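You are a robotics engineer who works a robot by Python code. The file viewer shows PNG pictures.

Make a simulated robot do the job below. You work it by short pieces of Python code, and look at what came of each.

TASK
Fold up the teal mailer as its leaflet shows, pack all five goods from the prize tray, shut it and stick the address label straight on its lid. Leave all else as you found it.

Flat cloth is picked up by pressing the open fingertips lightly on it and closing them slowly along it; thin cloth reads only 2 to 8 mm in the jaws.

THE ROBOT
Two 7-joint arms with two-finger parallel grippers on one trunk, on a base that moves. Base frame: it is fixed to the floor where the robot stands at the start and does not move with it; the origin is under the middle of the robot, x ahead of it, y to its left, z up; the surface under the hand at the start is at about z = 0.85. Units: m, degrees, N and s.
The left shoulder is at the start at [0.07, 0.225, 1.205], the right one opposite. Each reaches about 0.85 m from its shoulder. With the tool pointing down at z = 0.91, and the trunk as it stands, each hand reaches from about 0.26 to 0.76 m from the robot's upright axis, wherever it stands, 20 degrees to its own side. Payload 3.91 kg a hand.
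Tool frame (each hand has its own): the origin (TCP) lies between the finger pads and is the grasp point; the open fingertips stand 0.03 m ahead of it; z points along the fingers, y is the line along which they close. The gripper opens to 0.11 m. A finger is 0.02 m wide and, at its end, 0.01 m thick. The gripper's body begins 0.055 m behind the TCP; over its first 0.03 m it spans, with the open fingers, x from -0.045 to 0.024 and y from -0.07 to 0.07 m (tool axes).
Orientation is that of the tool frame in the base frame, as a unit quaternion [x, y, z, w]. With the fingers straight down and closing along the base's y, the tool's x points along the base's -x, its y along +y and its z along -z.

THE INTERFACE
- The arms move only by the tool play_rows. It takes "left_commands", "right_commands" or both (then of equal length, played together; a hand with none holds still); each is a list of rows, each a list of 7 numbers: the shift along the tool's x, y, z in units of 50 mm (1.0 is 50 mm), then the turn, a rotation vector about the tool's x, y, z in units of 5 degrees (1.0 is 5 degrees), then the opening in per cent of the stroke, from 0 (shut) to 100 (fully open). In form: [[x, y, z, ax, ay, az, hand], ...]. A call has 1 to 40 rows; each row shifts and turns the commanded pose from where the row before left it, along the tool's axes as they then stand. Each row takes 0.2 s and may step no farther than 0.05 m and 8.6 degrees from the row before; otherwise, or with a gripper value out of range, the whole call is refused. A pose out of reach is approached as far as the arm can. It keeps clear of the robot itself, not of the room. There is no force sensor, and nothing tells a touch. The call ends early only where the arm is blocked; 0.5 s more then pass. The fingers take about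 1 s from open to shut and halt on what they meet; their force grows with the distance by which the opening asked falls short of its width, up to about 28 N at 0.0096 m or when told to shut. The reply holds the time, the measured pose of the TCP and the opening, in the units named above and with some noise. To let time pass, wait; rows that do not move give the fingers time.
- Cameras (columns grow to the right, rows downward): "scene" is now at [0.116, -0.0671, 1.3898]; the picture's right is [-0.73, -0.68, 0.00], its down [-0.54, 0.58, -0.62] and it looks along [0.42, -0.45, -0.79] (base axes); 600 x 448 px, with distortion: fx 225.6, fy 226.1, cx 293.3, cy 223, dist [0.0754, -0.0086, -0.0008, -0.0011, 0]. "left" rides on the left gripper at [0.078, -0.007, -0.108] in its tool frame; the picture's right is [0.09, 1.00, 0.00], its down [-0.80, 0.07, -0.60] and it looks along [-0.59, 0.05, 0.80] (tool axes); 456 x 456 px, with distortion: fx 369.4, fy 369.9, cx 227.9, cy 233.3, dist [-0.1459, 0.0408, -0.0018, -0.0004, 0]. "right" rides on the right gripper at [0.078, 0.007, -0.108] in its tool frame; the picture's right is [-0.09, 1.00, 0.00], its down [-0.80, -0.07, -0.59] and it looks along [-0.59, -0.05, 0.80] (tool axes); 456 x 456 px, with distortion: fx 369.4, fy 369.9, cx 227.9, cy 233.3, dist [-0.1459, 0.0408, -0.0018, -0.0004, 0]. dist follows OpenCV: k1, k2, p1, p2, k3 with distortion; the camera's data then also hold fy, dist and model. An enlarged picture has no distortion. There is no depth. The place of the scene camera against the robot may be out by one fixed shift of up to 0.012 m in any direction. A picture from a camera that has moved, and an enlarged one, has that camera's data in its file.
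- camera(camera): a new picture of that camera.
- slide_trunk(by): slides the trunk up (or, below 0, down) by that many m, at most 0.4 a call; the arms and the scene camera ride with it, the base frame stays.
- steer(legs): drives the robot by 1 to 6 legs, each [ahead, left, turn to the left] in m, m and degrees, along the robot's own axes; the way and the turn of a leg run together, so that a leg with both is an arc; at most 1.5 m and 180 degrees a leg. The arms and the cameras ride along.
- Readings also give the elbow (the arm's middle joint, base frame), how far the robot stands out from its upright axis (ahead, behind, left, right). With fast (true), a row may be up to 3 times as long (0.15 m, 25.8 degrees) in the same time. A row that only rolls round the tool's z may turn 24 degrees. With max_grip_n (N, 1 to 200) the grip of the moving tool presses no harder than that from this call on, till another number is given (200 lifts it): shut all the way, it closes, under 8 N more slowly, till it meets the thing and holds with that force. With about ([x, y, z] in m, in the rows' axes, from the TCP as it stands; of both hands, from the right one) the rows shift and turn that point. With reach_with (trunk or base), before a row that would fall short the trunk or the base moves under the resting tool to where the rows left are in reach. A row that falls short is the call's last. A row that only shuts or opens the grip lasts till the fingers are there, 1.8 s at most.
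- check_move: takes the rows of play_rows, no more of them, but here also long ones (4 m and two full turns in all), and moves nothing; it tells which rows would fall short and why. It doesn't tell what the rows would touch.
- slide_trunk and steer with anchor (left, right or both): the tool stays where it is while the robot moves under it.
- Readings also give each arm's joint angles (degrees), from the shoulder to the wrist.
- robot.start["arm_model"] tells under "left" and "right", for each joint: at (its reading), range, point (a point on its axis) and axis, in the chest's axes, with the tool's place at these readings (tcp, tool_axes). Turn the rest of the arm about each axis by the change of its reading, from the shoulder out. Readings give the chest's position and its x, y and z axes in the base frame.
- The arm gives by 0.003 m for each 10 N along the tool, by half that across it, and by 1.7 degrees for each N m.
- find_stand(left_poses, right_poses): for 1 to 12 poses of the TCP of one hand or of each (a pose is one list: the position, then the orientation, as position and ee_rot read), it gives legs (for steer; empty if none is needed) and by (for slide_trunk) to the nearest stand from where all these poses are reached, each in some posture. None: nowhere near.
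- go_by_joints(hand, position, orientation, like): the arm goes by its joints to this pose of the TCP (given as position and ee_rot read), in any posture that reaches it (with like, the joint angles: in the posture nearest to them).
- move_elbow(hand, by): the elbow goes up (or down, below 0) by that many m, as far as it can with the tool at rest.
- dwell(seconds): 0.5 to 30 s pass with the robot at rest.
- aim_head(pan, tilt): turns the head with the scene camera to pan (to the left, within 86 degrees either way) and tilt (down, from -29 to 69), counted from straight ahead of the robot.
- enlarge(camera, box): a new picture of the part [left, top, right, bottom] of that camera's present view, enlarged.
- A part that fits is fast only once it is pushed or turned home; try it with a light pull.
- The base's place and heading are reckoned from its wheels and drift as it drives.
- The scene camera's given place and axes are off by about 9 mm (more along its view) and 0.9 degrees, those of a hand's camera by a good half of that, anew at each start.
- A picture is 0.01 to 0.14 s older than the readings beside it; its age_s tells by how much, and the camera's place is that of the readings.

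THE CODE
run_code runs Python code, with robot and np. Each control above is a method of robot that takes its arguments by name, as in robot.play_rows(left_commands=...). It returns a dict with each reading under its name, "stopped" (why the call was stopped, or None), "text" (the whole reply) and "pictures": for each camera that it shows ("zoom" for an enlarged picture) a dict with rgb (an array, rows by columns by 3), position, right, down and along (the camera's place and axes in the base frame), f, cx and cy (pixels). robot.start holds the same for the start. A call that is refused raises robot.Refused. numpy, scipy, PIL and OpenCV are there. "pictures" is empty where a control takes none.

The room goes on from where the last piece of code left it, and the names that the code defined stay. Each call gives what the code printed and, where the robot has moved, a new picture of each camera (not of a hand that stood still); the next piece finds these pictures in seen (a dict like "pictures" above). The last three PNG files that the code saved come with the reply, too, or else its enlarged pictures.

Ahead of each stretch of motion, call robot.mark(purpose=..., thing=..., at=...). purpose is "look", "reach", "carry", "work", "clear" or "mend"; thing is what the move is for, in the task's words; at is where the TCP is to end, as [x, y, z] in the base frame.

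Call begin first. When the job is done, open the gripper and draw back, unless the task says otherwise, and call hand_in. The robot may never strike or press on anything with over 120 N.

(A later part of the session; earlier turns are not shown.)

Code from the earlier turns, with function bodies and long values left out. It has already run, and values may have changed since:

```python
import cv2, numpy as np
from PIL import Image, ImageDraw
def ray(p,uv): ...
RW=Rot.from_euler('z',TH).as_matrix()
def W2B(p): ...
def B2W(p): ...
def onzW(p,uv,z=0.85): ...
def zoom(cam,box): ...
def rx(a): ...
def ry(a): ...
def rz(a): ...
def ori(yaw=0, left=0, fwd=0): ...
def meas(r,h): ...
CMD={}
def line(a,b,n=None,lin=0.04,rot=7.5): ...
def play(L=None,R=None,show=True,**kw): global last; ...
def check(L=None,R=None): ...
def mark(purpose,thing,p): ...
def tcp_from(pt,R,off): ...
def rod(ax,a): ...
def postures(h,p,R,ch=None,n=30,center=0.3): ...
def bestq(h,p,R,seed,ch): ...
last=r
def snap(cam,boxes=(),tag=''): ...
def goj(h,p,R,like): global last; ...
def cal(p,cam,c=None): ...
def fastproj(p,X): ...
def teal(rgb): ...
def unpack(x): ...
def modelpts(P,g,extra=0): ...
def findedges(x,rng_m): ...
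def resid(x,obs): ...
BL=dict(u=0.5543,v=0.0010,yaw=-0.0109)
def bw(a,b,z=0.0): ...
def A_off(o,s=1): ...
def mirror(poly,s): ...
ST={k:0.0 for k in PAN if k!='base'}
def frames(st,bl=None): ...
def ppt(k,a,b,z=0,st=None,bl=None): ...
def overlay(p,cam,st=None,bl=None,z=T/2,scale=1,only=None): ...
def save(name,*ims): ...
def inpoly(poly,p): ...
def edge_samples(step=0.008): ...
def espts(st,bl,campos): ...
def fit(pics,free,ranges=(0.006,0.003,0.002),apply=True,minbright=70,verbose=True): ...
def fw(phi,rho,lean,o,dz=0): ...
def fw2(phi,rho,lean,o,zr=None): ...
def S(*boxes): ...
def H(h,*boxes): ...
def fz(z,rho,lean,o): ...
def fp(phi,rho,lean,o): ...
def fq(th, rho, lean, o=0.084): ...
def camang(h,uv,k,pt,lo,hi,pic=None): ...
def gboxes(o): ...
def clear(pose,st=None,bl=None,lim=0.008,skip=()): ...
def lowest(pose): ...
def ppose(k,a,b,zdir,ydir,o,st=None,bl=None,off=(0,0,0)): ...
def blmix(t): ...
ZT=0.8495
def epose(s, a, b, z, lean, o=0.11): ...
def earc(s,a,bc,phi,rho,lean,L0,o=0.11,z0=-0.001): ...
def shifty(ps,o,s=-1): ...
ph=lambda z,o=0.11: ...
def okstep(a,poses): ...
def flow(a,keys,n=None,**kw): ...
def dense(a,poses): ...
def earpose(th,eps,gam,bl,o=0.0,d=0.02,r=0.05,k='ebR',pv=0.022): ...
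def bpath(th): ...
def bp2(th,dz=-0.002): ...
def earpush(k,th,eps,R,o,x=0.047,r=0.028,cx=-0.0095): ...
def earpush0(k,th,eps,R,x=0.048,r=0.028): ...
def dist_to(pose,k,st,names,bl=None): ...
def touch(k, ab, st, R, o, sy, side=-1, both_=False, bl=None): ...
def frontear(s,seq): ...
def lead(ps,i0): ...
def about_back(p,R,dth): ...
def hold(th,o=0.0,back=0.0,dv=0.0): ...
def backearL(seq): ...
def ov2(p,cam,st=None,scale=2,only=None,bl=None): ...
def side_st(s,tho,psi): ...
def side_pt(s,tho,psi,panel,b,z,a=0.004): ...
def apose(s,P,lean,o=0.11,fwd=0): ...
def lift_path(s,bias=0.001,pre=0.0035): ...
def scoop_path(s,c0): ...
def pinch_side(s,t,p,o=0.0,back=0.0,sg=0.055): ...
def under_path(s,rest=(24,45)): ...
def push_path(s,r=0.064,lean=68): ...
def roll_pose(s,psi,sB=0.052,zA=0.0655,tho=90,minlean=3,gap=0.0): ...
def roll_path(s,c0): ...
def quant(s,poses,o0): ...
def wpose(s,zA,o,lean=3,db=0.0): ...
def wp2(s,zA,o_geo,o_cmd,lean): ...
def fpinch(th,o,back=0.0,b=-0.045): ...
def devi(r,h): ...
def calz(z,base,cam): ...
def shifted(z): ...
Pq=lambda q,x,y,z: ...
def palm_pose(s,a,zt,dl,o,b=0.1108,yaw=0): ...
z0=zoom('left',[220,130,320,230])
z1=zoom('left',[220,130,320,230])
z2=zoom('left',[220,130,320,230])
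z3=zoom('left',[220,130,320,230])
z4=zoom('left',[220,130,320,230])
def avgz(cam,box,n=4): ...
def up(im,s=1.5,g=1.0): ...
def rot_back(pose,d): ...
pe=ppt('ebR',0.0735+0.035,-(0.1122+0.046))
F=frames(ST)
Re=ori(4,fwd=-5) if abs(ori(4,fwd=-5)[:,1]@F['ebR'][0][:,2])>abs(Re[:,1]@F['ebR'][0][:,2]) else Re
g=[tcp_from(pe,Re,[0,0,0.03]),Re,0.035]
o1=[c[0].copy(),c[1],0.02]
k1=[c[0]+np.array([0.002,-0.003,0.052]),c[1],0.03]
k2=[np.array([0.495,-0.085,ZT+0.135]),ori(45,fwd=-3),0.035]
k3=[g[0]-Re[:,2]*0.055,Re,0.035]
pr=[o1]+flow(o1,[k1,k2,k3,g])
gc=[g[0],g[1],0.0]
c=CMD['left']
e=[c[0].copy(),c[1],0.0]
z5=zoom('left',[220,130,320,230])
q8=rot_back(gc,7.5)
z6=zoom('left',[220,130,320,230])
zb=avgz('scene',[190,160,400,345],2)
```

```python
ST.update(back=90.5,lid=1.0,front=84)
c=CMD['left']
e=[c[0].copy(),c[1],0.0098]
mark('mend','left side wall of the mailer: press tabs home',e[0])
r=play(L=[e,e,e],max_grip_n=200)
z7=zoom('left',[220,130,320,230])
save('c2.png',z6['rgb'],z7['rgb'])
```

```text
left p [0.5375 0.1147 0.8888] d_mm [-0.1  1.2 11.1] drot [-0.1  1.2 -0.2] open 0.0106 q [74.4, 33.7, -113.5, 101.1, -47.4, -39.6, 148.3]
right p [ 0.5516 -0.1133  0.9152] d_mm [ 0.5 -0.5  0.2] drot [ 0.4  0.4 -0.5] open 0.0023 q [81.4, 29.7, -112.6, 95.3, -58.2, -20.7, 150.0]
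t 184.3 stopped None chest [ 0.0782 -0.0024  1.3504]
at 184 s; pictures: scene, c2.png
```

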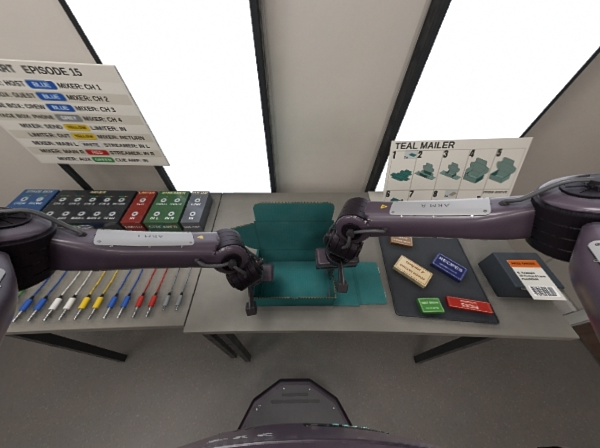

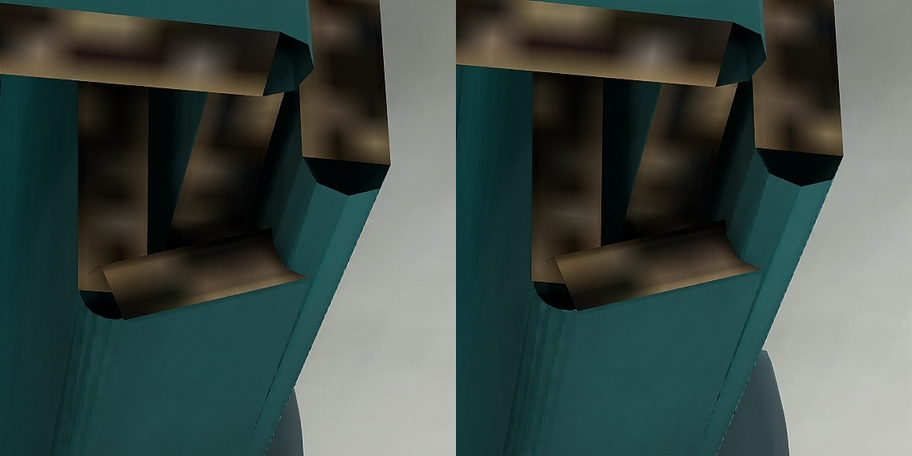

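```python
def brown(im):
    im=im.astype(float); return im[...,0]-im[...,1]
def edge_x(im,y0,y1,x0,x1,sign):
    B=cv2.GaussianBlur(brown(im),(0,0),0.8); pts=[]
    for y in range(y0,y1,2):
        g=np.gradient(B[y,x0:x1])*sign; i=int(np.argmax(g))
        if 0<i<len(g)-1:
            w=g[max(i-2,0):i+3].clip(0); pts.append((x0+np.sum(w*np.arange(max(i-2,0),max(i-2,0)+len(w)))/w.sum(),y))
    pts=np.array(pts)
    for _ in range(3):
        A=np.polyfit(pts[:,1],pts[:,0],1); e=pts[:,0]-np.polyval(A,pts[:,1]); pts=pts[np.abs(e)<max(0.5,2*e.std())]
    return A,pts
def lean_of(z,A,y0,y1,slant):
    q=cal(z,'left'); r=[ray(q,(np.polyval(A,y),y))[0] for y in (y0,y1)]
    n=np.cross(r[0],r[1]); n=RW.T@n if np.allclose(RW@np.array([1,0,0]),W2B([1,0,0])-W2B([0,0,0])) else RW@n
    # direction (slant,t,1) in the plane
    return np.degrees(np.arctan(-(n[0]*slant+n[2])/n[1]))
for nm,z,yi,xi,yo in (('z0',z0,(152,262),(80,110),(5,112)),('z1',z1,(165,255),(75,100),(5,120)),('z2',z2,(160,255),(72,98),(5,120)),('z3',z3,(195,288),(68,92),(5,155)),('z4',z4,(192,282),(66,90),(5,150)),('z5',z5,(102,282),(68,92),(115,152)),('z6',z6,(88,282),(68,92),(105,150)),('z7',z7,(78,275),(66,90),(95,142))):
    Ai,pi=edge_x(z['rgb'],*yi,*xi,1); 
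    Ao,po_=edge_x(255-z['rgb'][...,[1,0,2]]*0,0,1,0,5,1) if False else (None,None)
    G=cv2.GaussianBlur(z['rgb'][...,2].astype(float),(0,0),0.8); pts=[]
    for y in range(5,yo[1],2):
        g=np.gradient(G[y,365:405]); i=int(np.argmax(g)); w=g[i-2:i+3].clip(0); pts.append((365+np.sum(w*np.arange(i-2,i+3))/w.sum(),y))
    pts=np.array(pts); Ao=np.polyfit(pts[:,1],pts[:,0],1)
    li=lean_of(z,Ai,*yi,-0.033); lo=lean_of(z,Ao,5,yo[1],0)
    print(nm,'inner top-out lean %.2f  outer %.2f  => foot b %.4f'%(li,lo,0.115+0.078*np.tan(np.radians(lo))-0.0061-0.078*np.tan(np.radians(li))),len(pi))
```

```text
z0 inner top-out lean 5.08  outer -0.64  => foot b 0.1011 55
z1 inner top-out lean 0.71  outer -0.42  => foot b 0.1074 45
z2 inner top-out lean 0.69  outer -0.49  => foot b 0.1073 48
z3 inner top-out lean 1.97  outer -0.43  => foot b 0.1056 47
z4 inner top-out lean 1.65  outer -0.51  => foot b 0.1060 45
z5 inner top-out lean 1.60  outer -0.54  => foot b 0.1060 90
z6 inner top-out lean 1.54  outer -0.52  => foot b 0.1061 97
z7 inner top-out lean 1.24  outer -0.71  => foot b 0.1062 98
at 184 s; pictures: none, as the robot has not moved
```

```python
def pz(z,x,y,h): return onzW(cal(z,'left'),(x,y),ZT+h)[0]-bw(0,0,0)
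# z4: front wall top edge outer/inner corners at its left end, outer wall's top front corners
for nm,z,pts in (('z4',z4,[(240,146),(226,198),(301,159),(388,166)]),('z7',z7,[(276,22),(260,87),(299,148),(387,157)])):
    print(nm,[pz(z,x,y,0.0795) for x,y in pts])
zf=avgz('scene',[250,280,345,315],4)
ims=[]
for f in (82,85,88):
    ims.append(overlay(zf,'scene',{**ST,'front':f},only=['front'],scale=1.5))
Image.fromarray(np.vstack([i[150:520] for i in ims])).save('c2.png')
```

```text
z4 [array([-0.0759,  0.1114,  0.0795]), array([-0.0736,  0.1115,  0.0795]), array([-0.0756,  0.1133,  0.0795]), array([-0.0757,  0.1158,  0.0795])]
z7 [array([-0.0805,  0.1126,  0.0795]), array([-0.078 ,  0.1126,  0.0795]), array([-0.0757,  0.1142,  0.0795]), array([-0.0756,  0.1168,  0.0795])]
at 184 s; pictures: c2.png
```

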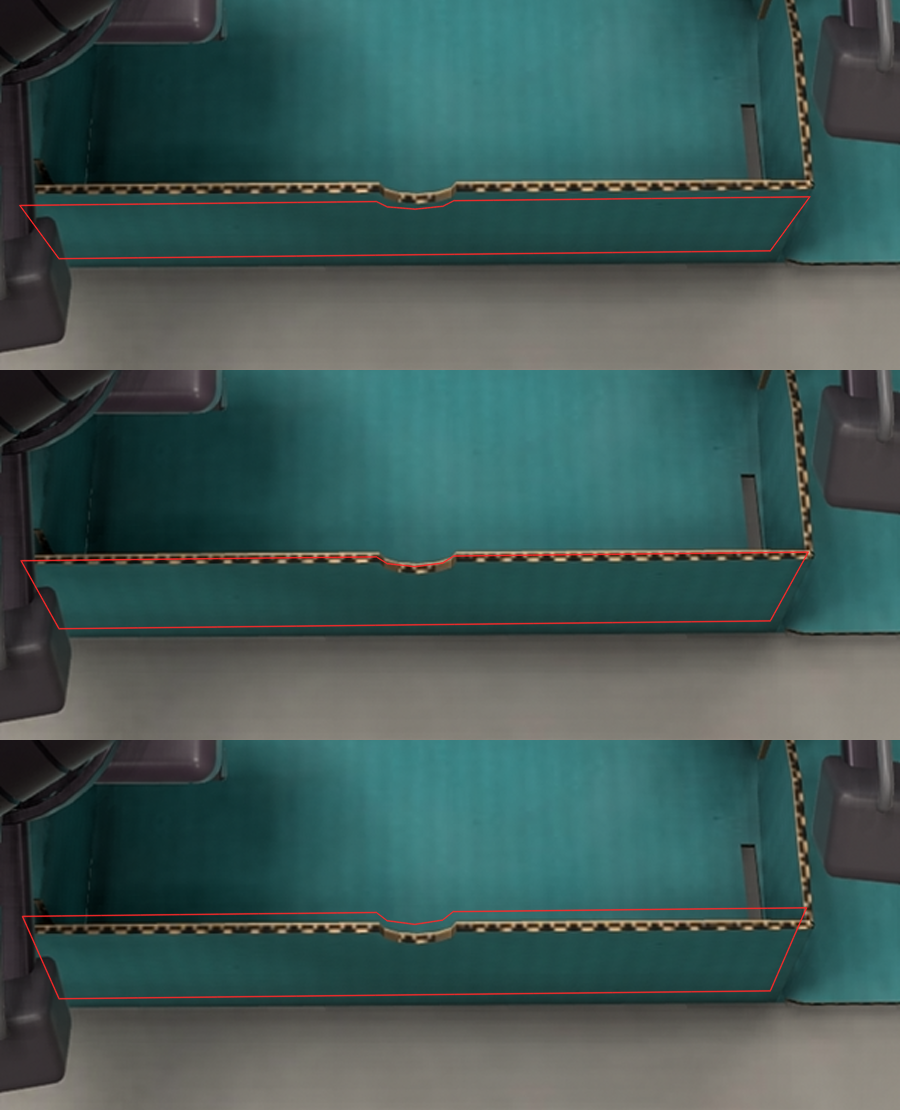

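```python
ST['front']=85.5
c=CMD['left']
e0=[c[0].copy(),c[1],0.013]
e=[c[0]+np.array([0,0,-0.008]),c[1],0.013]
mark('mend','left side wall of the mailer: press tabs home',e[0])
r=play(L=[e0]+line(e0,e,n=3)+[e])
z8=zoom('left',[220,130,320,230])
save('c2.png',z7['rgb'],z8['rgb'])
```

```text
left p [0.5358 0.1133 0.8879] d_mm [-1.8 -0.2 18.2] drot [-0.5  2.  -0.3] open 0.0133 q [74.1, 33.8, -113.2, 100.5, -47.1, -38.5, 147.6]
right p [ 0.5515 -0.1133  0.915 ] d_mm [ 0.4 -0.6 -0. ] drot [ 0.5  0.4 -0.5] open 0.0023 q [81.3, 29.7, -112.6, 95.0, -58.1, -20.5, 149.8]
t 185.7 stopped None chest [ 0.0768 -0.0027  1.3503]
at 186 s; pictures: scene, left, c2.png
```

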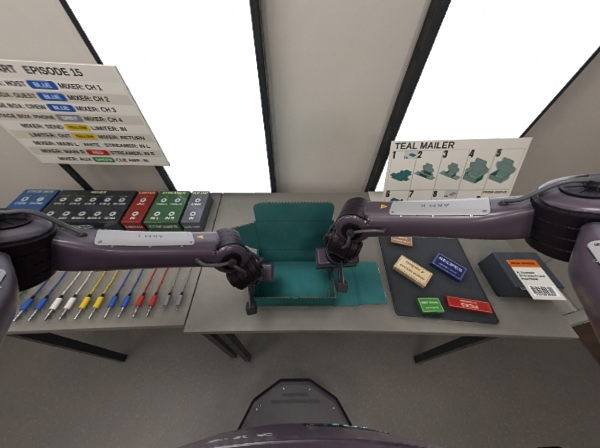

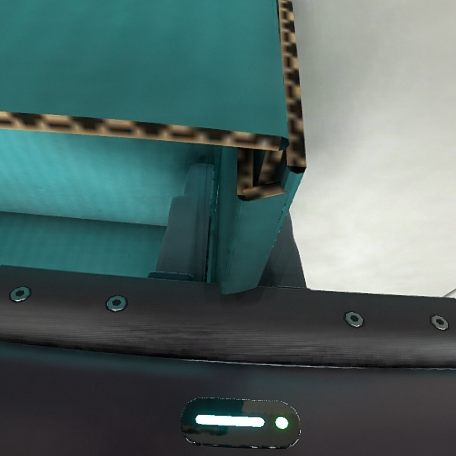

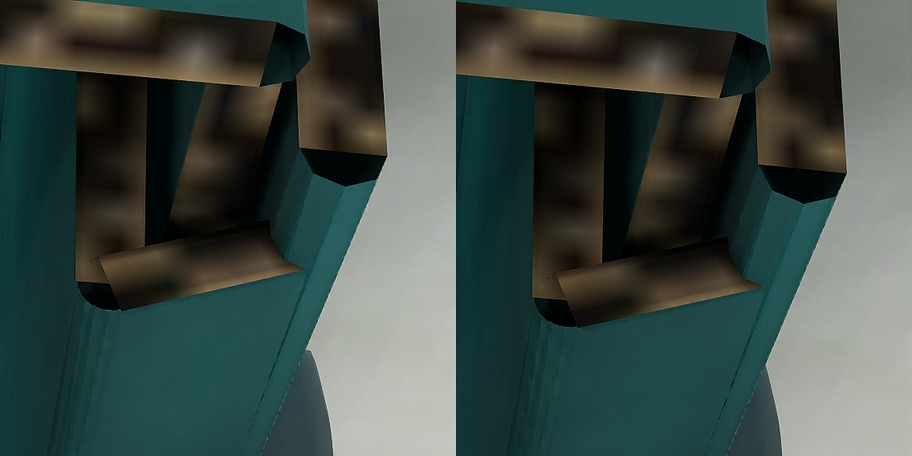

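```python
def foot(z,yi,xi,yo,xo=(365,405)):
    Ai,pi=edge_x(z['rgb'],*yi,*xi,1)
    G=cv2.GaussianBlur(z['rgb'][...,2].astype(float),(0,0),0.8); pts=[]
    for y in range(5,yo,2):
        g=np.gradient(G[y,xo[0]:xo[1]]); i=int(np.argmax(g)); w=g[i-2:i+3].clip(0); pts.append((xo[0]+np.sum(w*np.arange(i-2,i+3))/w.sum(),y))
    pts=np.array(pts); Ao=np.polyfit(pts[:,1],pts[:,0],1)
    li=lean_of(z,Ai,*yi,-0.033); lo=lean_of(z,Ao,5,yo,0)
    print('inner %.2f outer %.2f foot b %.4f'%(li,lo,0.115+0.078*np.tan(np.radians(lo))-0.0061-0.078*np.tan(np.radians(li))))
foot(z8,(90,290),(68,92),160)
zc=avgz('left',[160,130,320,310],3)
save('c2.png',up(zc['rgb'],2,1.8))
zs_=avgz('scene',[245,270,285,302],5)
save('c3.png',up(zs_['rgb'],1.5,2.0))
```

```text
inner 1.60 outer -0.47 foot b 0.1061
at 186 s; pictures: c2.png, c3.png
```

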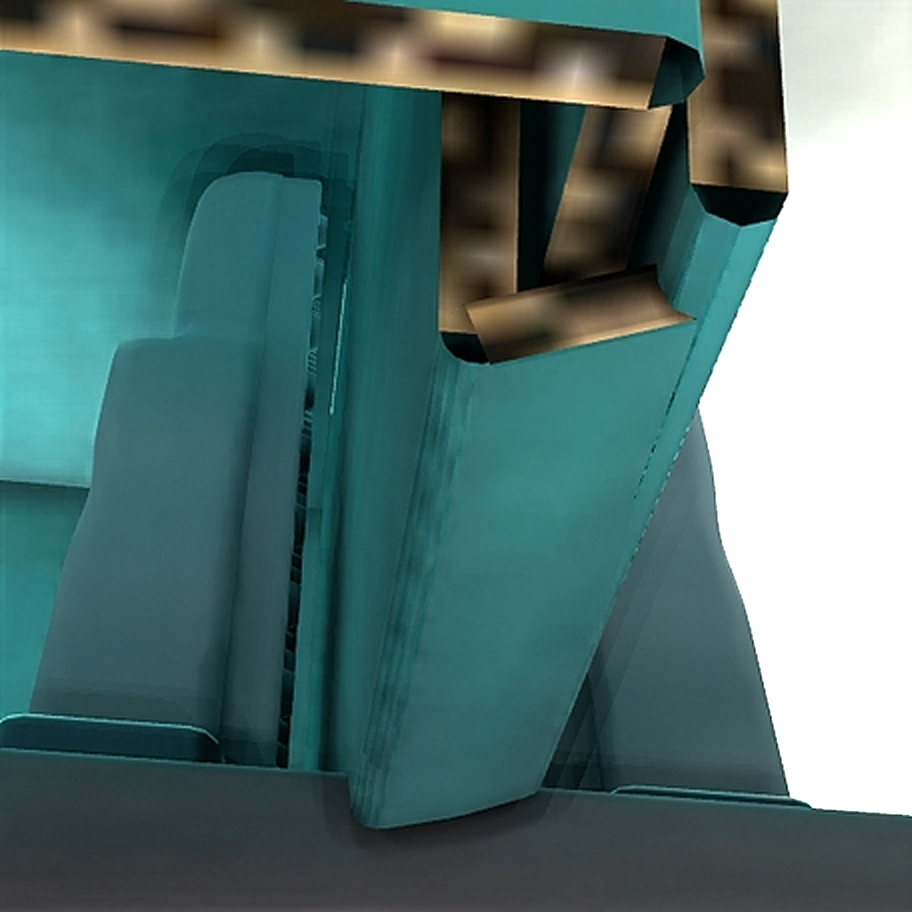

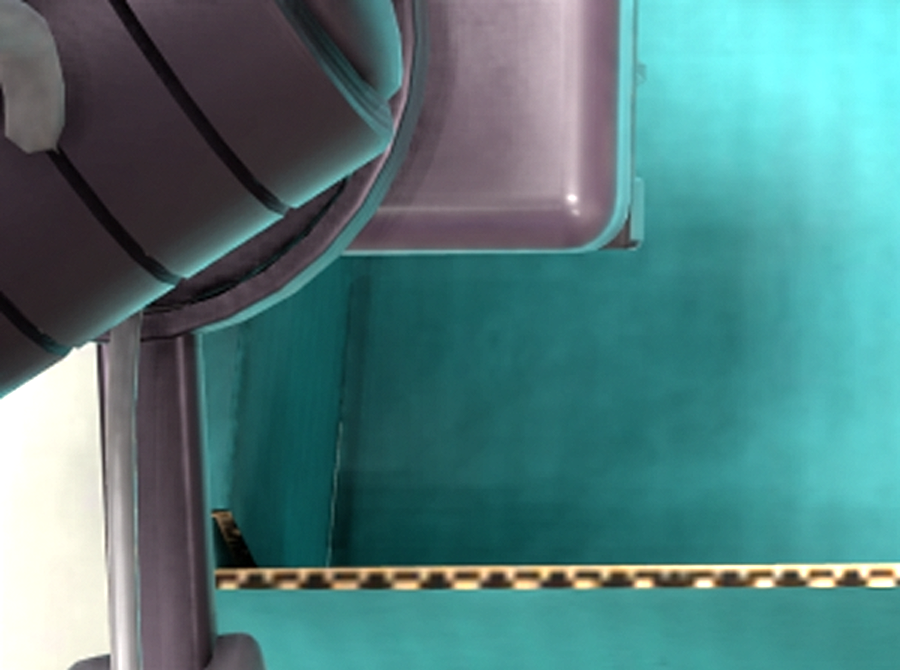

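```python
c=CMD['left']
e=[c[0]+np.array([0,0,0.018+0.008]),c[1],0.0165]
mark('mend','left side wall of the mailer: check latch',e[0])
r=play(L=line(c,e,n=4))
z9=zoom('left',[215,80,315,180])
zc=avgz('left',[160,60,320,310],2)
save('c2.png',z8['rgb'],z9['rgb'])
save('c3.png',up(zc['rgb'],2,1.8))
```

```text
left p [0.537  0.1151 0.8964] d_mm [-0.6  1.6  0.7] drot [-0.3 -0.2  0.1] open 0.0165 q [74.5, 34.7, -113.6, 103.3, -46.9, -42.1, 148.9]
right p [ 0.5504 -0.1111  0.915 ] d_mm [-0.7  1.6 -0. ] drot [0.4 0.5 0.1] open 0.0022 q [81.1, 29.7, -112.8, 95.7, -57.6, -21.1, 149.6]
t 187.7 stopped None chest [ 0.0804 -0.0011  1.3523]
at 188 s; pictures: scene, left, c2.png, c3.png
```

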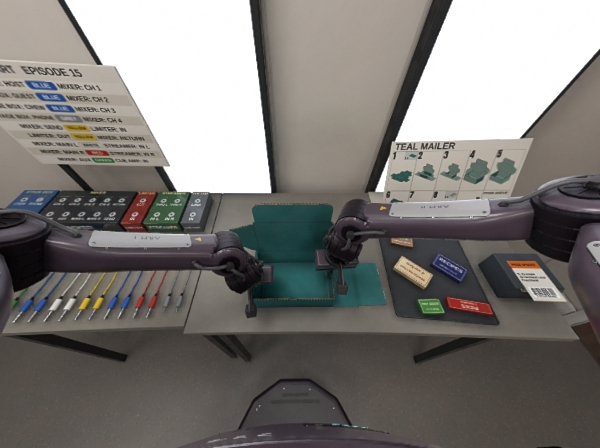

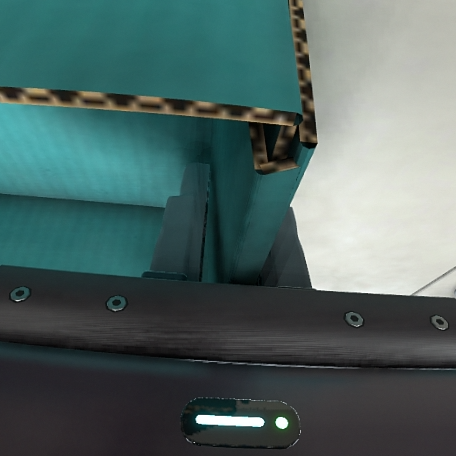

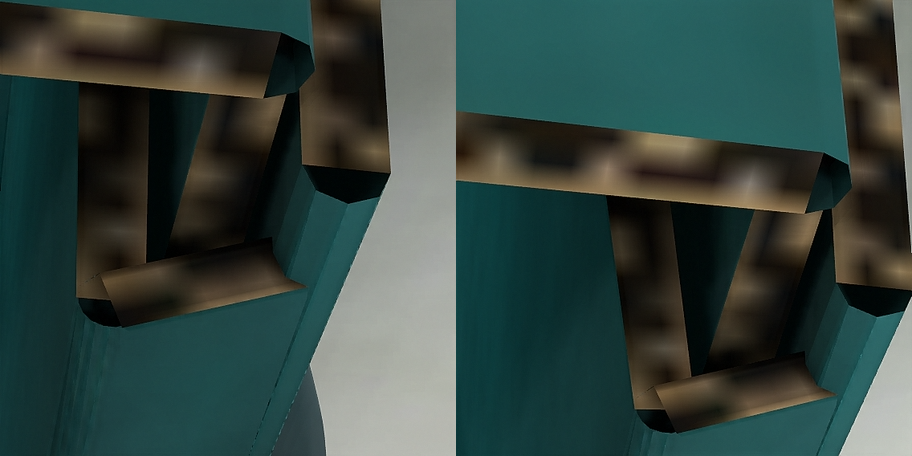

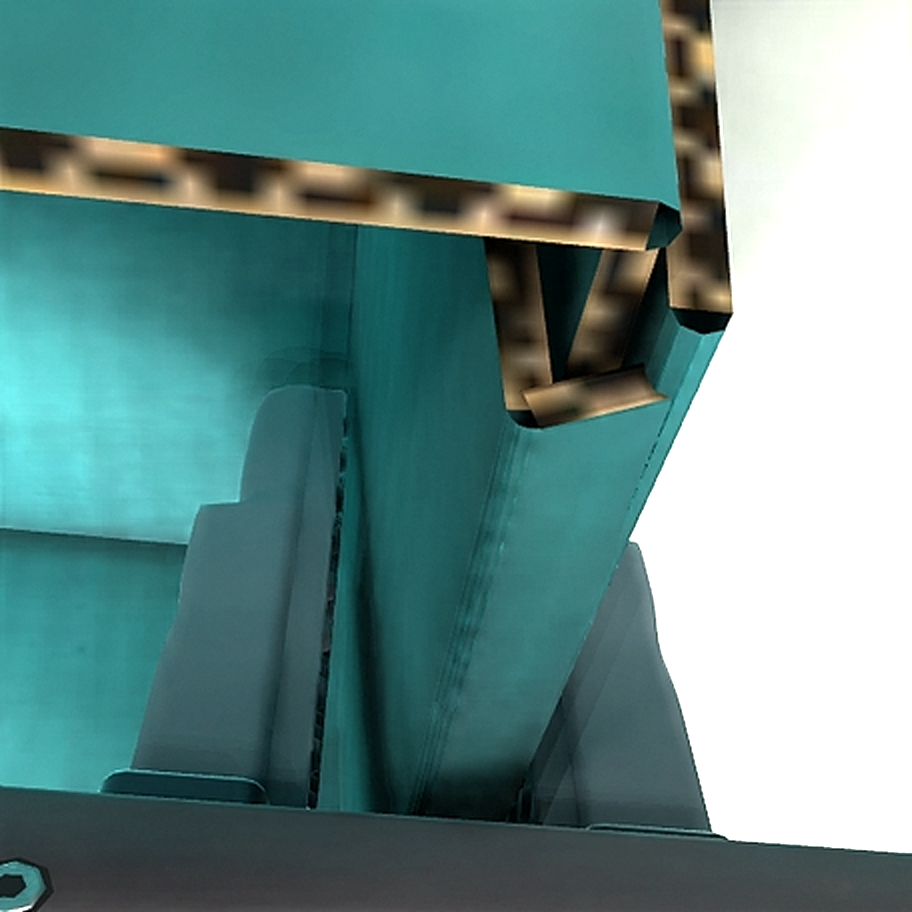

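```python
def tilt(z,p1,p2,a=-0.071):
    q=cal(z,'left'); o=B2W(q['position']); out=[]
    for p in (p1,p2):
        d=B2W(q['position']+ray(q,p)[0])-o; out.append(o+d*(BL['u']+a-o[0])/d[0])
    e=out[0]-out[1]; return round(np.degrees(np.arctan2(e[2],-e[1])),1),round(np.linalg.norm(e),4)
for nm,z,p1,p2 in (('z0',z0,(150,299),(318,243)),('z1',z1,(132,295),(312,247)),('z3',z3,(126,325),(309,286)),('z7',z7,(121,310),(305,268)),('z8',z8,(123,327),(307,286)),('z9',z9,(221,433),(382,394))): print(nm,tilt(z,p1,p2))
c=CMD['left']
sq=[c[0]+np.array([0,0.001,0]),c[1],0.0]
e=[sq[0]+np.array([0,0,-0.015]),c[1],0.0]
mark('mend','left side wall of the mailer: wipe tabs into slots',e[0])
r=play(L=[sq]+line(sq,e,n=4)+[e],max_grip_n=12)
z10=zoom('left',[220,115,320,215])
save('c2.png',z8['rgb'],z10['rgb'])
```

```text
z0 (np.float64(26.9), np.float64(0.0058))
z1 (np.float64(23.2), np.float64(0.0062))
z3 (np.float64(20.3), np.float64(0.0061))
z7 (np.float64(20.7), np.float64(0.0061))
z8 (np.float64(21.0), np.float64(0.0059))
z9 (np.float64(22.3), np.float64(0.0061))
left p [0.536  0.1154 0.8913] d_mm [-1.6  0.9 10.6] drot [ 0.3  0.5 -0.2] open 0.0095 q [73.7, 34.1, -113.3, 101.5, -46.8, -41.3, 147.7]
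right p [ 0.5512 -0.1122  0.9144] d_mm [ 0.1  0.5 -0.6] drot [ 0.4  0.4 -0.4] open 0.0022 q [81.0, 29.6, -112.8, 95.1, -57.6, -21.0, 149.6]
t 190.3 stopped None chest [ 0.0777 -0.0027  1.353 ]
at 190 s; pictures: scene, left, c2.png
```

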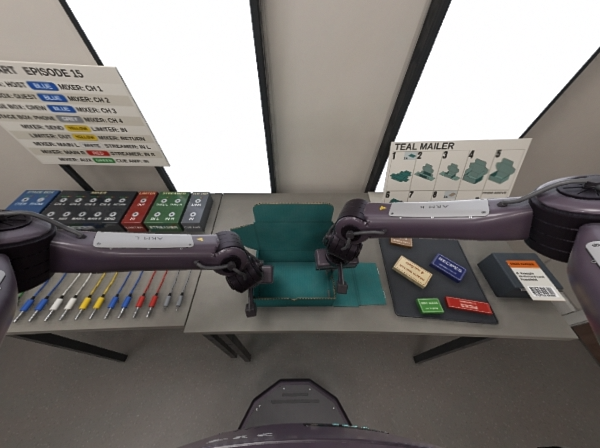

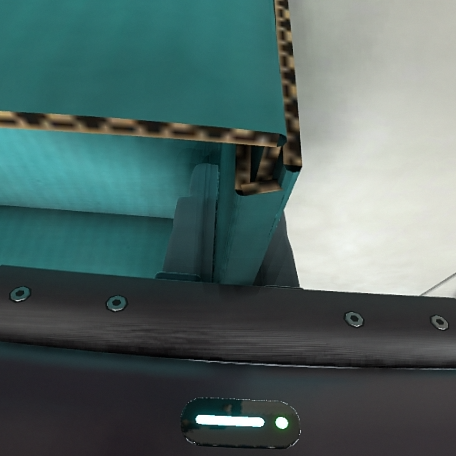

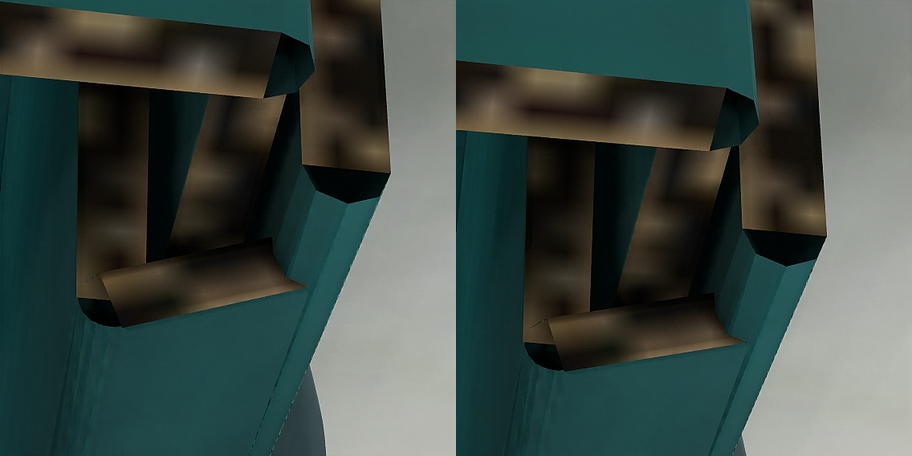

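```python
print(tilt(z10,(109,371),(292,342))); foot(z10,(145,335),(58,84),222,xo=(345,390))
c=CMD['left']
e=[c[0]+np.array([0,0,-0.007]),c[1],0.0]
mark('mend','left side wall of the mailer: wipe tabs into slots',e[0])
r=play(L=line(c,e,n=3)+[e])
z11=zoom('left',[220,115,320,215])
save('c2.png',z10['rgb'],z11['rgb'])
```

```text
(np.float64(16.0), np.float64(0.0062))
inner 0.44 outer -0.60 foot b 0.1075
left p [0.5372 0.1146 0.889 ] d_mm [-0.4  0.1 15.3] drot [ 0.3  0.9 -0. ] open 0.0096 q [74.2, 33.5, -114.1, 100.8, -46.7, -40.2, 148.2]
right p [ 0.5512 -0.1122  0.9144] d_mm [ 0.1  0.5 -0.6] drot [ 0.4  0.4 -0.4] open 0.0022 q [81.0, 29.5, -112.7, 94.9, -57.6, -20.8, 149.6]
t 191.3 stopped None chest [ 0.0759 -0.0013  1.3533]
at 191 s; pictures: scene, c2.png
```

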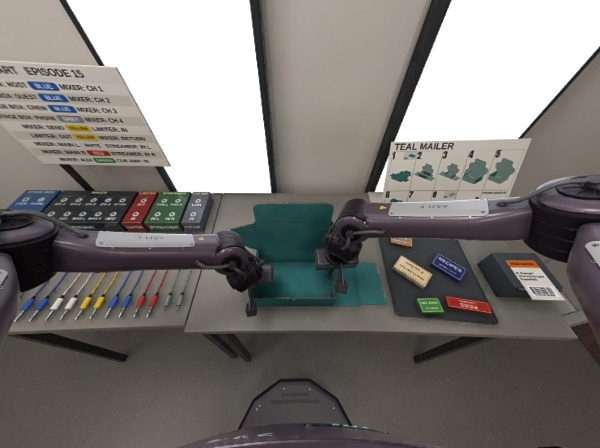

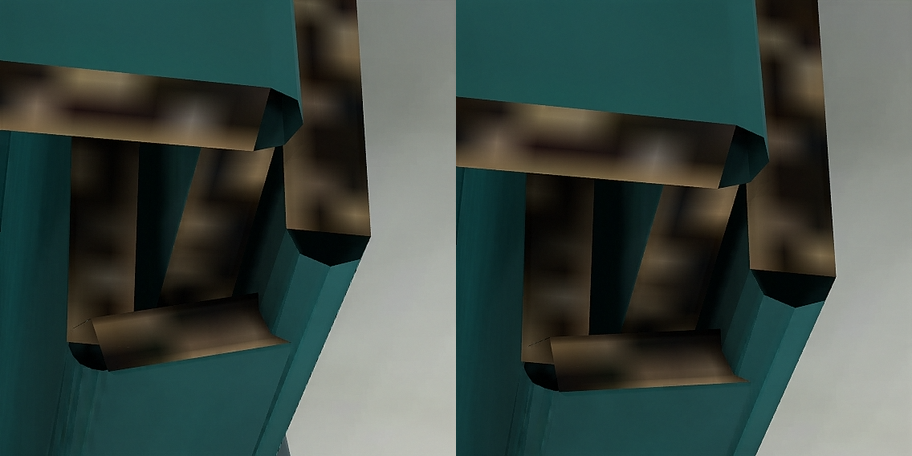

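```python
print(tilt(z11,(103,392),(294,383)))
c=CMD['left']
tip=c[0]+c[1]@np.array([0,0,0.03]); print('cmd tip',tip-bw(0,0,0))
R2=rz(np.degrees(BL['yaw']))@ori(0,fwd=-18)
e=[tcp_from(tip+np.array([0,0,-0.003]),R2,[0,0,0.03]),R2,0.0]
mark('mend','left side wall of the mailer: wipe tabs into slots',e[0])
r=play(L=line(c,e,n=3)+[e])
z12=zoom('left',[220,45,320,145])
save('c2.png',z11['rgb'],z12['rgb'])
```

```text
(np.float64(8.8), np.float64(0.0063))
cmd tip [ 0.0201  0.1118 -0.003 ]
left p [0.5364 0.1141 0.8859] d_mm [-4.7 -0.4 13.9] drot [-0.  -0.3 -0.3] open 0.0097 q [73.9, 32.2, -111.7, 97.2, -51.5, -33.0, 148.5]
right p [ 0.5512 -0.114   0.9155] d_mm [ 0.1 -1.2  0.5] drot [ 0.3  0.4 -0.5] open 0.0023 q [81.0, 29.5, -112.7, 94.7, -57.8, -20.7, 149.6]
t 192.3 stopped None chest [ 0.0753 -0.002   1.3527]
at 192 s; pictures: scene, left, c2.png
```

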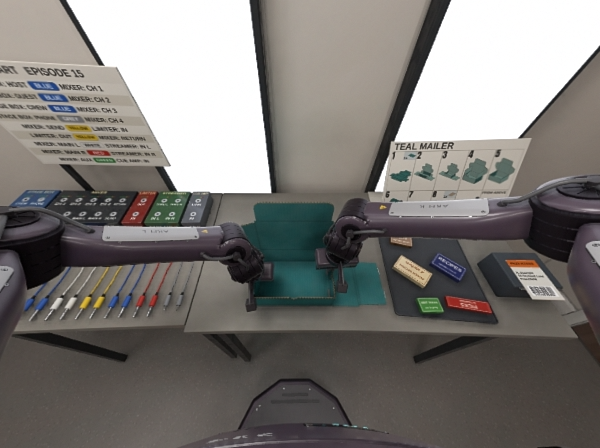

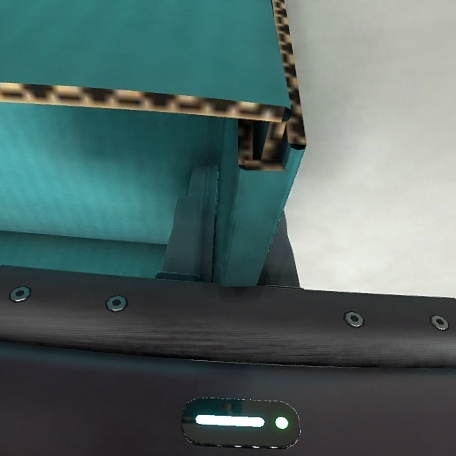

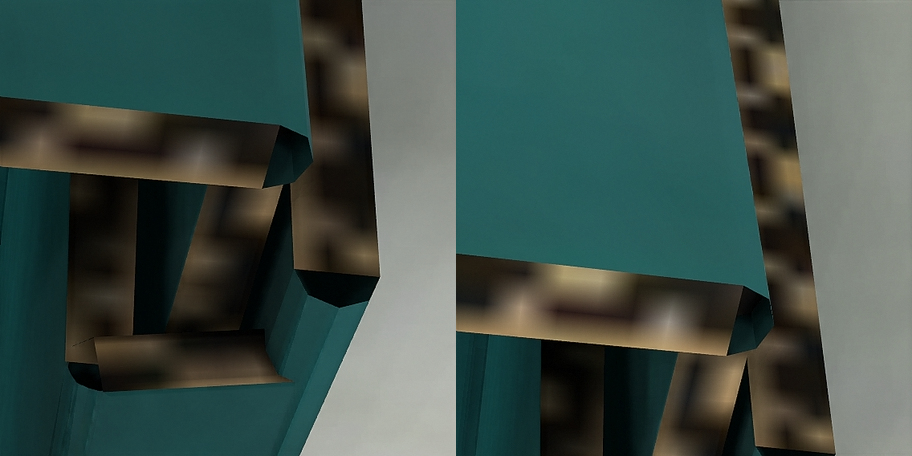

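```python
z12=zoom('left',[220,95,320,195])
save('c2.png',z11['rgb'],z12['rgb'])
```

```text
at 192 s; pictures: c2.png
```

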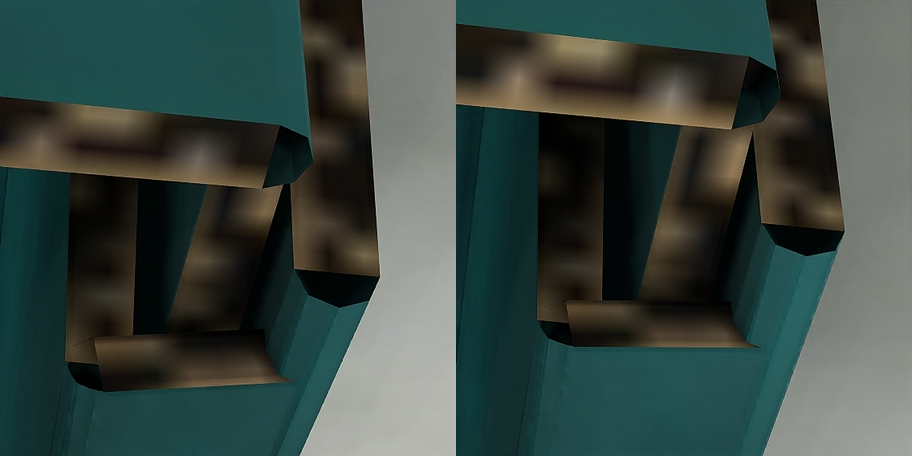

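```python
print(tilt(z12,(117,347),(305,348)))
c=CMD['left']
pm,Rm,_=meas(last,'left')
e0=[np.array([pm[0]+0.001,c[0][1],pm[2]-0.002]),c[1],0.0]
e=[np.array([pm[0]+0.001,c[0][1],pm[2]+0.001]),c[1],0.018]
mark('work','left side wall of the mailer: check latch',e[0])
r=play(L=line(c,e0,n=2)+[e,e,e])
z13=zoom('left',[220,95,320,195])
save('c2.png',z12['rgb'],z13['rgb'])
```

```text
(np.float64(6.1), np.float64(0.0059))
left p [0.5369 0.1141 0.8869] d_mm [-0.4 -0.4  0. ] drot [ 0.1  0.  -0.1] open 0.0184 q [74.0, 32.5, -111.1, 98.2, -52.7, -33.6, 149.5]
right p [ 0.5525 -0.1111  0.9149] d_mm [ 1.4  1.6 -0.1] drot [0.3 0.4 0.1] open 0.0022 q [81.2, 29.8, -112.8, 95.8, -57.7, -21.2, 149.8]
t 194.0 stopped None chest [ 0.0819 -0.0024  1.3526]
at 194 s; pictures: scene, left, c2.png
```

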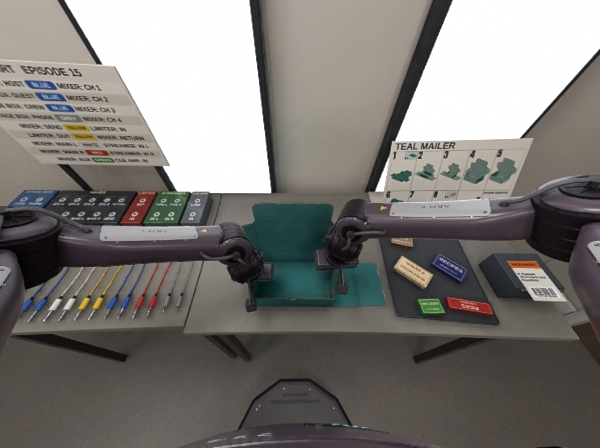

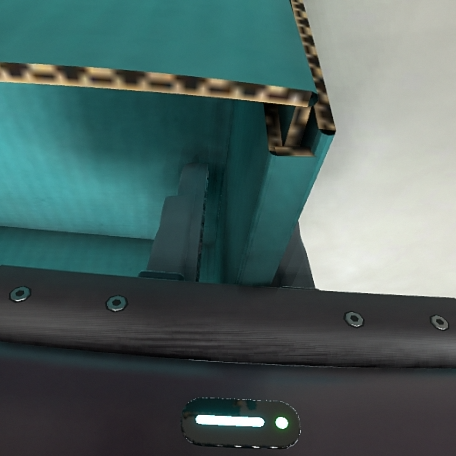

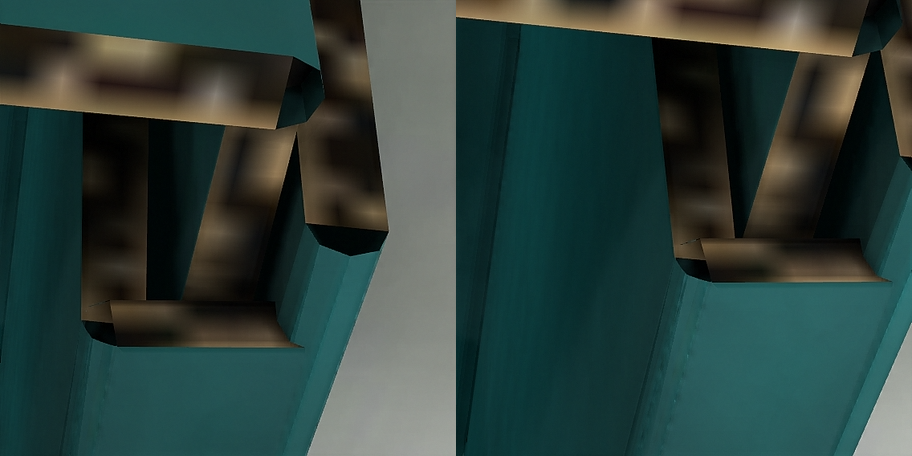

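```python
zb=avgz('scene',[190,160,400,345],2)
pr_=H('right')[0][1]; pl_=H('left')[0][1]
ST.update(stL=84,siL=96)
fit([('scene',zb),('right',pr_),('left',pl_)],['u','v','yaw','lid'],minbright=45)
save('c2.png',overlay(zb,'scene',scale=1.5))
save('c3.png',overlay(pl_,'left',scale=1.5),overlay(pr_,'right',scale=1.5))
```

```text
n [82, 11, 6] rms mm 0.49 {'u': (0.5311, 0.0002), 'v': (0.0061, 0.0002), 'yaw': (-0.0184, 0.001), 'lid': (0.378, 0.0781)}
at 194 s; pictures: c2.png, c3.png
```

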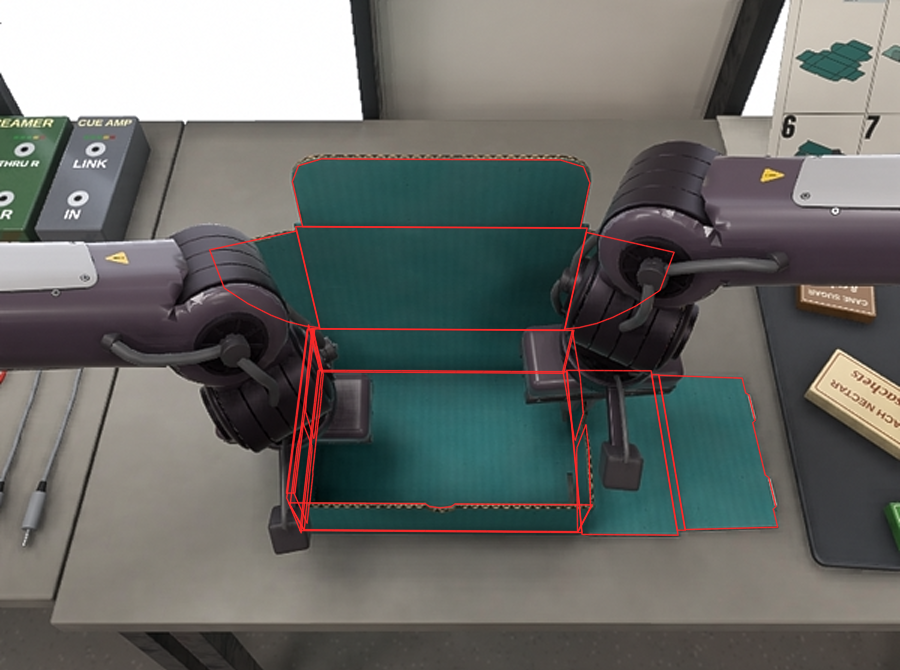

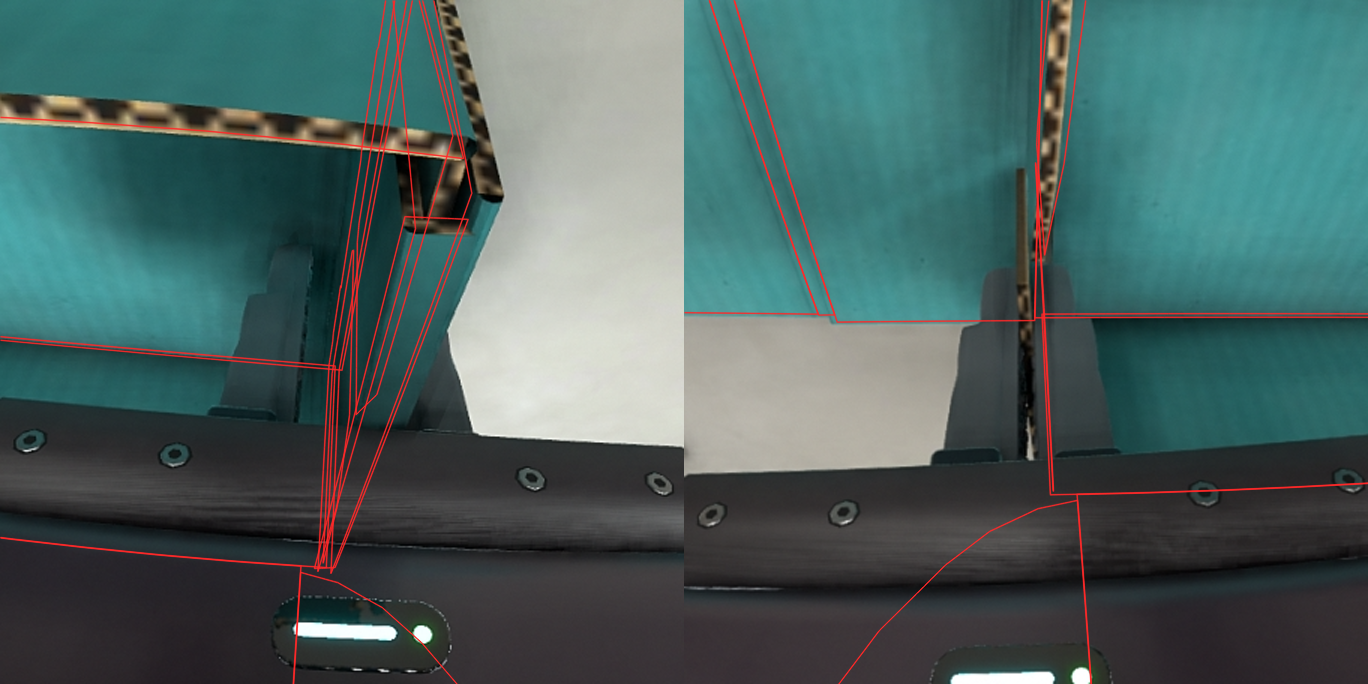

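```python
YW=np.degrees(BL['yaw'])
c=CMD['left']; tip=c[0]+c[1]@np.array([0,0,0.03])
Rh=ori(YW,fwd=-18); tipn=np.array([tip[0],bw(tip[0]-BL['u'],0.1115,0)[1],tip[2]+0.002])
h0=[tcp_from(tipn,Rh,[0,0,0.03]),Rh,0.0]
Rh2=rx(1.2)@Rh
print('lean check (body v shift)',(Rh2@np.array([0,0,-0.1])-Rh@np.array([0,0,-0.1])))
h1=[tcp_from(tipn+np.array([0,0,-0.007]),Rh2,[0,0,0.03]),Rh2,0.0]
mark('reach','teal mailer: hold its left wall',h1[0])
r=play(L=[h0,h0,h0,h1],max_grip_n=200)
c=CMD['right']
o1=[c[0].copy(),c[1],0.022]
k=[[c[0]-c[1][:,2]*0.056,c[1],0.028],[bw(0.008,-0.175,0.118),ori(YW,left=-2,fwd=-5),0.075],epose(-1,0.004,0.281,0.03,3),epose(-1,0.004,0.280,0.010,3)]
pr=[o1]+flow(o1,k,rot=8.2)
for ps in pr[1:]:
    t=clear(ps)
    print(np.round(ps[0],3),round(ps[2],3),t)
ck=check(None,pr)
mark('reach','teal mailer right side wall',pr[-1][0])
if 'short' not in ck['text']: r=play(R=pr)
pr_=H('right')[0]; zr=H('right',[0,0,228,228])
fit([pr_]+zr,['u','v'],apply=False)
zb=avgz('scene',[190,160,400,345],2); fit([('scene',zb)],['u','v','yaw','back'],ranges=(0.006,0.004,0.002),minbright=45)
save('c2.png',overlay(zb,'scene',scale=1.5)); save('c3.png',overlay(pr_[1],'right',scale=1.5))
```

```text
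lean check (body v shift) [ 0.    -0.002 -0.   ]
left p [0.536  0.1169 0.8882] d_mm [-1.4  0.2  6.3] drot [-1.   0.2 -0.2] open 0.0089 q [75.1, 32.5, -112.3, 98.3, -52.3, -32.7, 148.8]
right p [ 0.5521 -0.111   0.9152] d_mm [1.  1.7 0.2] drot [ 0.4  0.3 -0.2] open 0.0022 q [81.1, 29.7, -112.8, 95.4, -57.7, -21.1, 149.7]
t 195.4 stopped None chest [ 0.0787 -0.0013  1.3528]
[ 0.545 -0.113  0.948] 0.023 tip+/ebR 7
[ 0.539 -0.113  0.97 ] 0.027 
[ 0.537 -0.139  0.969] 0.051 
[ 0.535 -0.177  0.966] 0.081 
[ 0.532 -0.207  0.943] 0.101 
[ 0.531 -0.221  0.915] 0.11 
[ 0.531 -0.221  0.892] 0.11 
every row is in reach
left p [0.536  0.1169 0.8882] d_mm [-1.4  0.2  6.3] drot [-1.   0.2 -0.2] open 0.0089 q [75.2, 32.5, -112.4, 98.4, -52.4, -32.7, 148.9]
right p [ 0.531  -0.2202  0.893 ] d_mm [0.1 0.4 0.7] drot [-0.1  0.2  0. ] open 0.1095 q [79.4, 44.2, -113.1, 92.2, -57.6, -6.8, 138.1]
t 197.9 stopped None chest [ 0.0788 -0.0014  1.3525]
n [35, 11] rms mm 0.88 {'u': (0.53, 0.0003), 'v': (0.0057, 0.0002)}
n [107] rms mm 0.53 {'u': (0.5304, 0.0003), 'v': (0.0055, 0.0002), 'yaw': (-0.0218, 0.0015), 'back': (90.4079, 0.0706)}
at 198 s; pictures: scene, right, left, c2.png, c3.png
```

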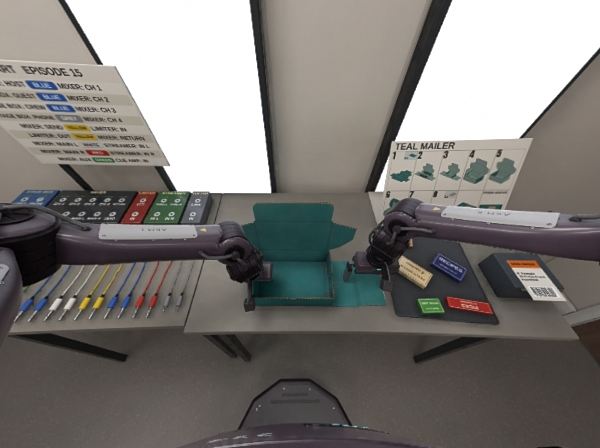

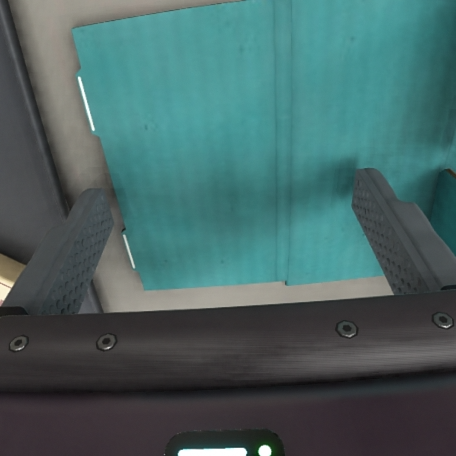

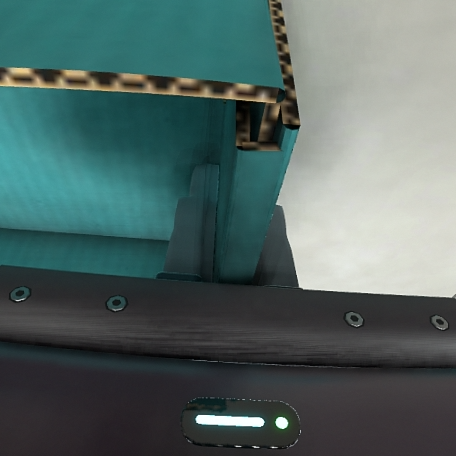

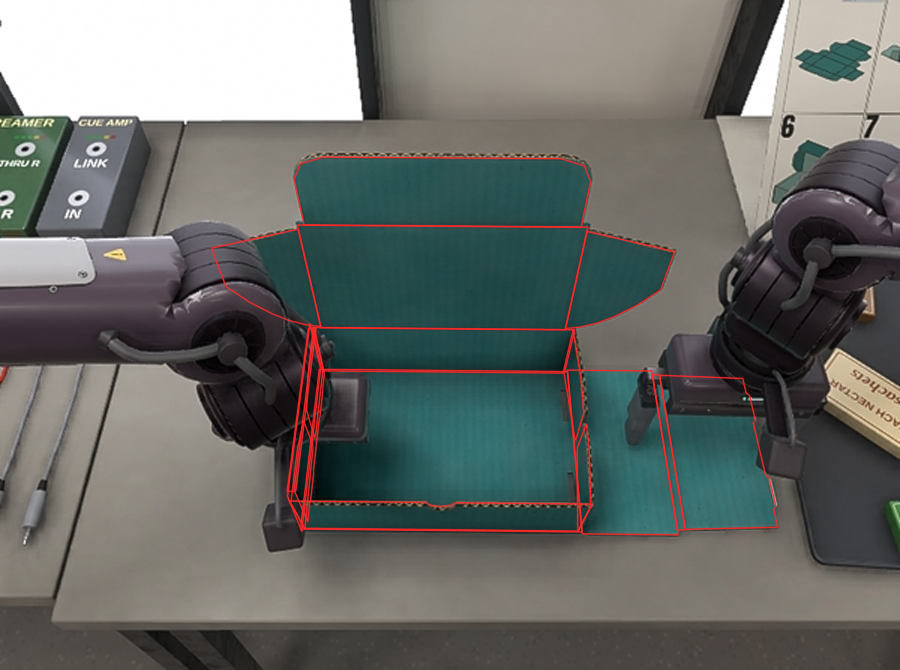

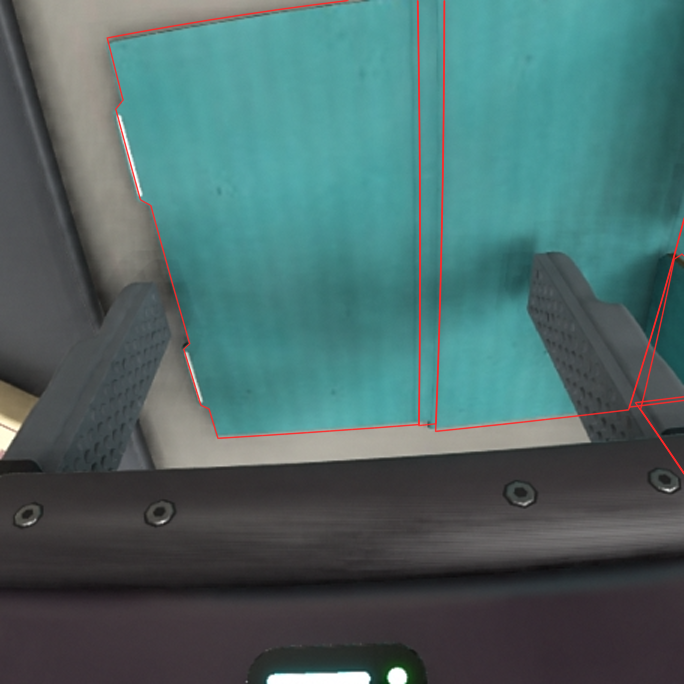

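```python
YW=np.degrees(BL['yaw'])
Rl=lift_path(-1,bias=0.0003)
mark('work','teal mailer right side wall',Rl[-1][0])
r=play(R=dense(CMD['right'],Rl))
pr_=H('right')[0]; zb=avgz('scene',[300,230,420,330],2)
save('c2.png',overlay(zb,'scene',side_st(-1,0,46),scale=1.5)); save('c3.png',overlay(pr_[1],'right',side_st(-1,0,46),scale=1.5))
```

```text
left p [0.5361 0.117  0.8882] d_mm [-1.3  0.3  6.3] drot [-1.   0.2 -0.2] open 0.0089 q [75.4, 32.7, -112.3, 98.6, -52.5, -32.5, 148.9]
right p [ 0.5313 -0.2105  0.9552] d_mm [ 1.5 -3.7  0.3] drot [-1.2  0.2 -0.1] open 0.1099 q [82.8, 58.0, -108.9, 99.7, -50.7, 9.1, 132.3]
t 201.0 stopped None chest [ 0.0782 -0.002   1.35  ]
at 201 s; pictures: scene, right, c2.png, c3.png
```

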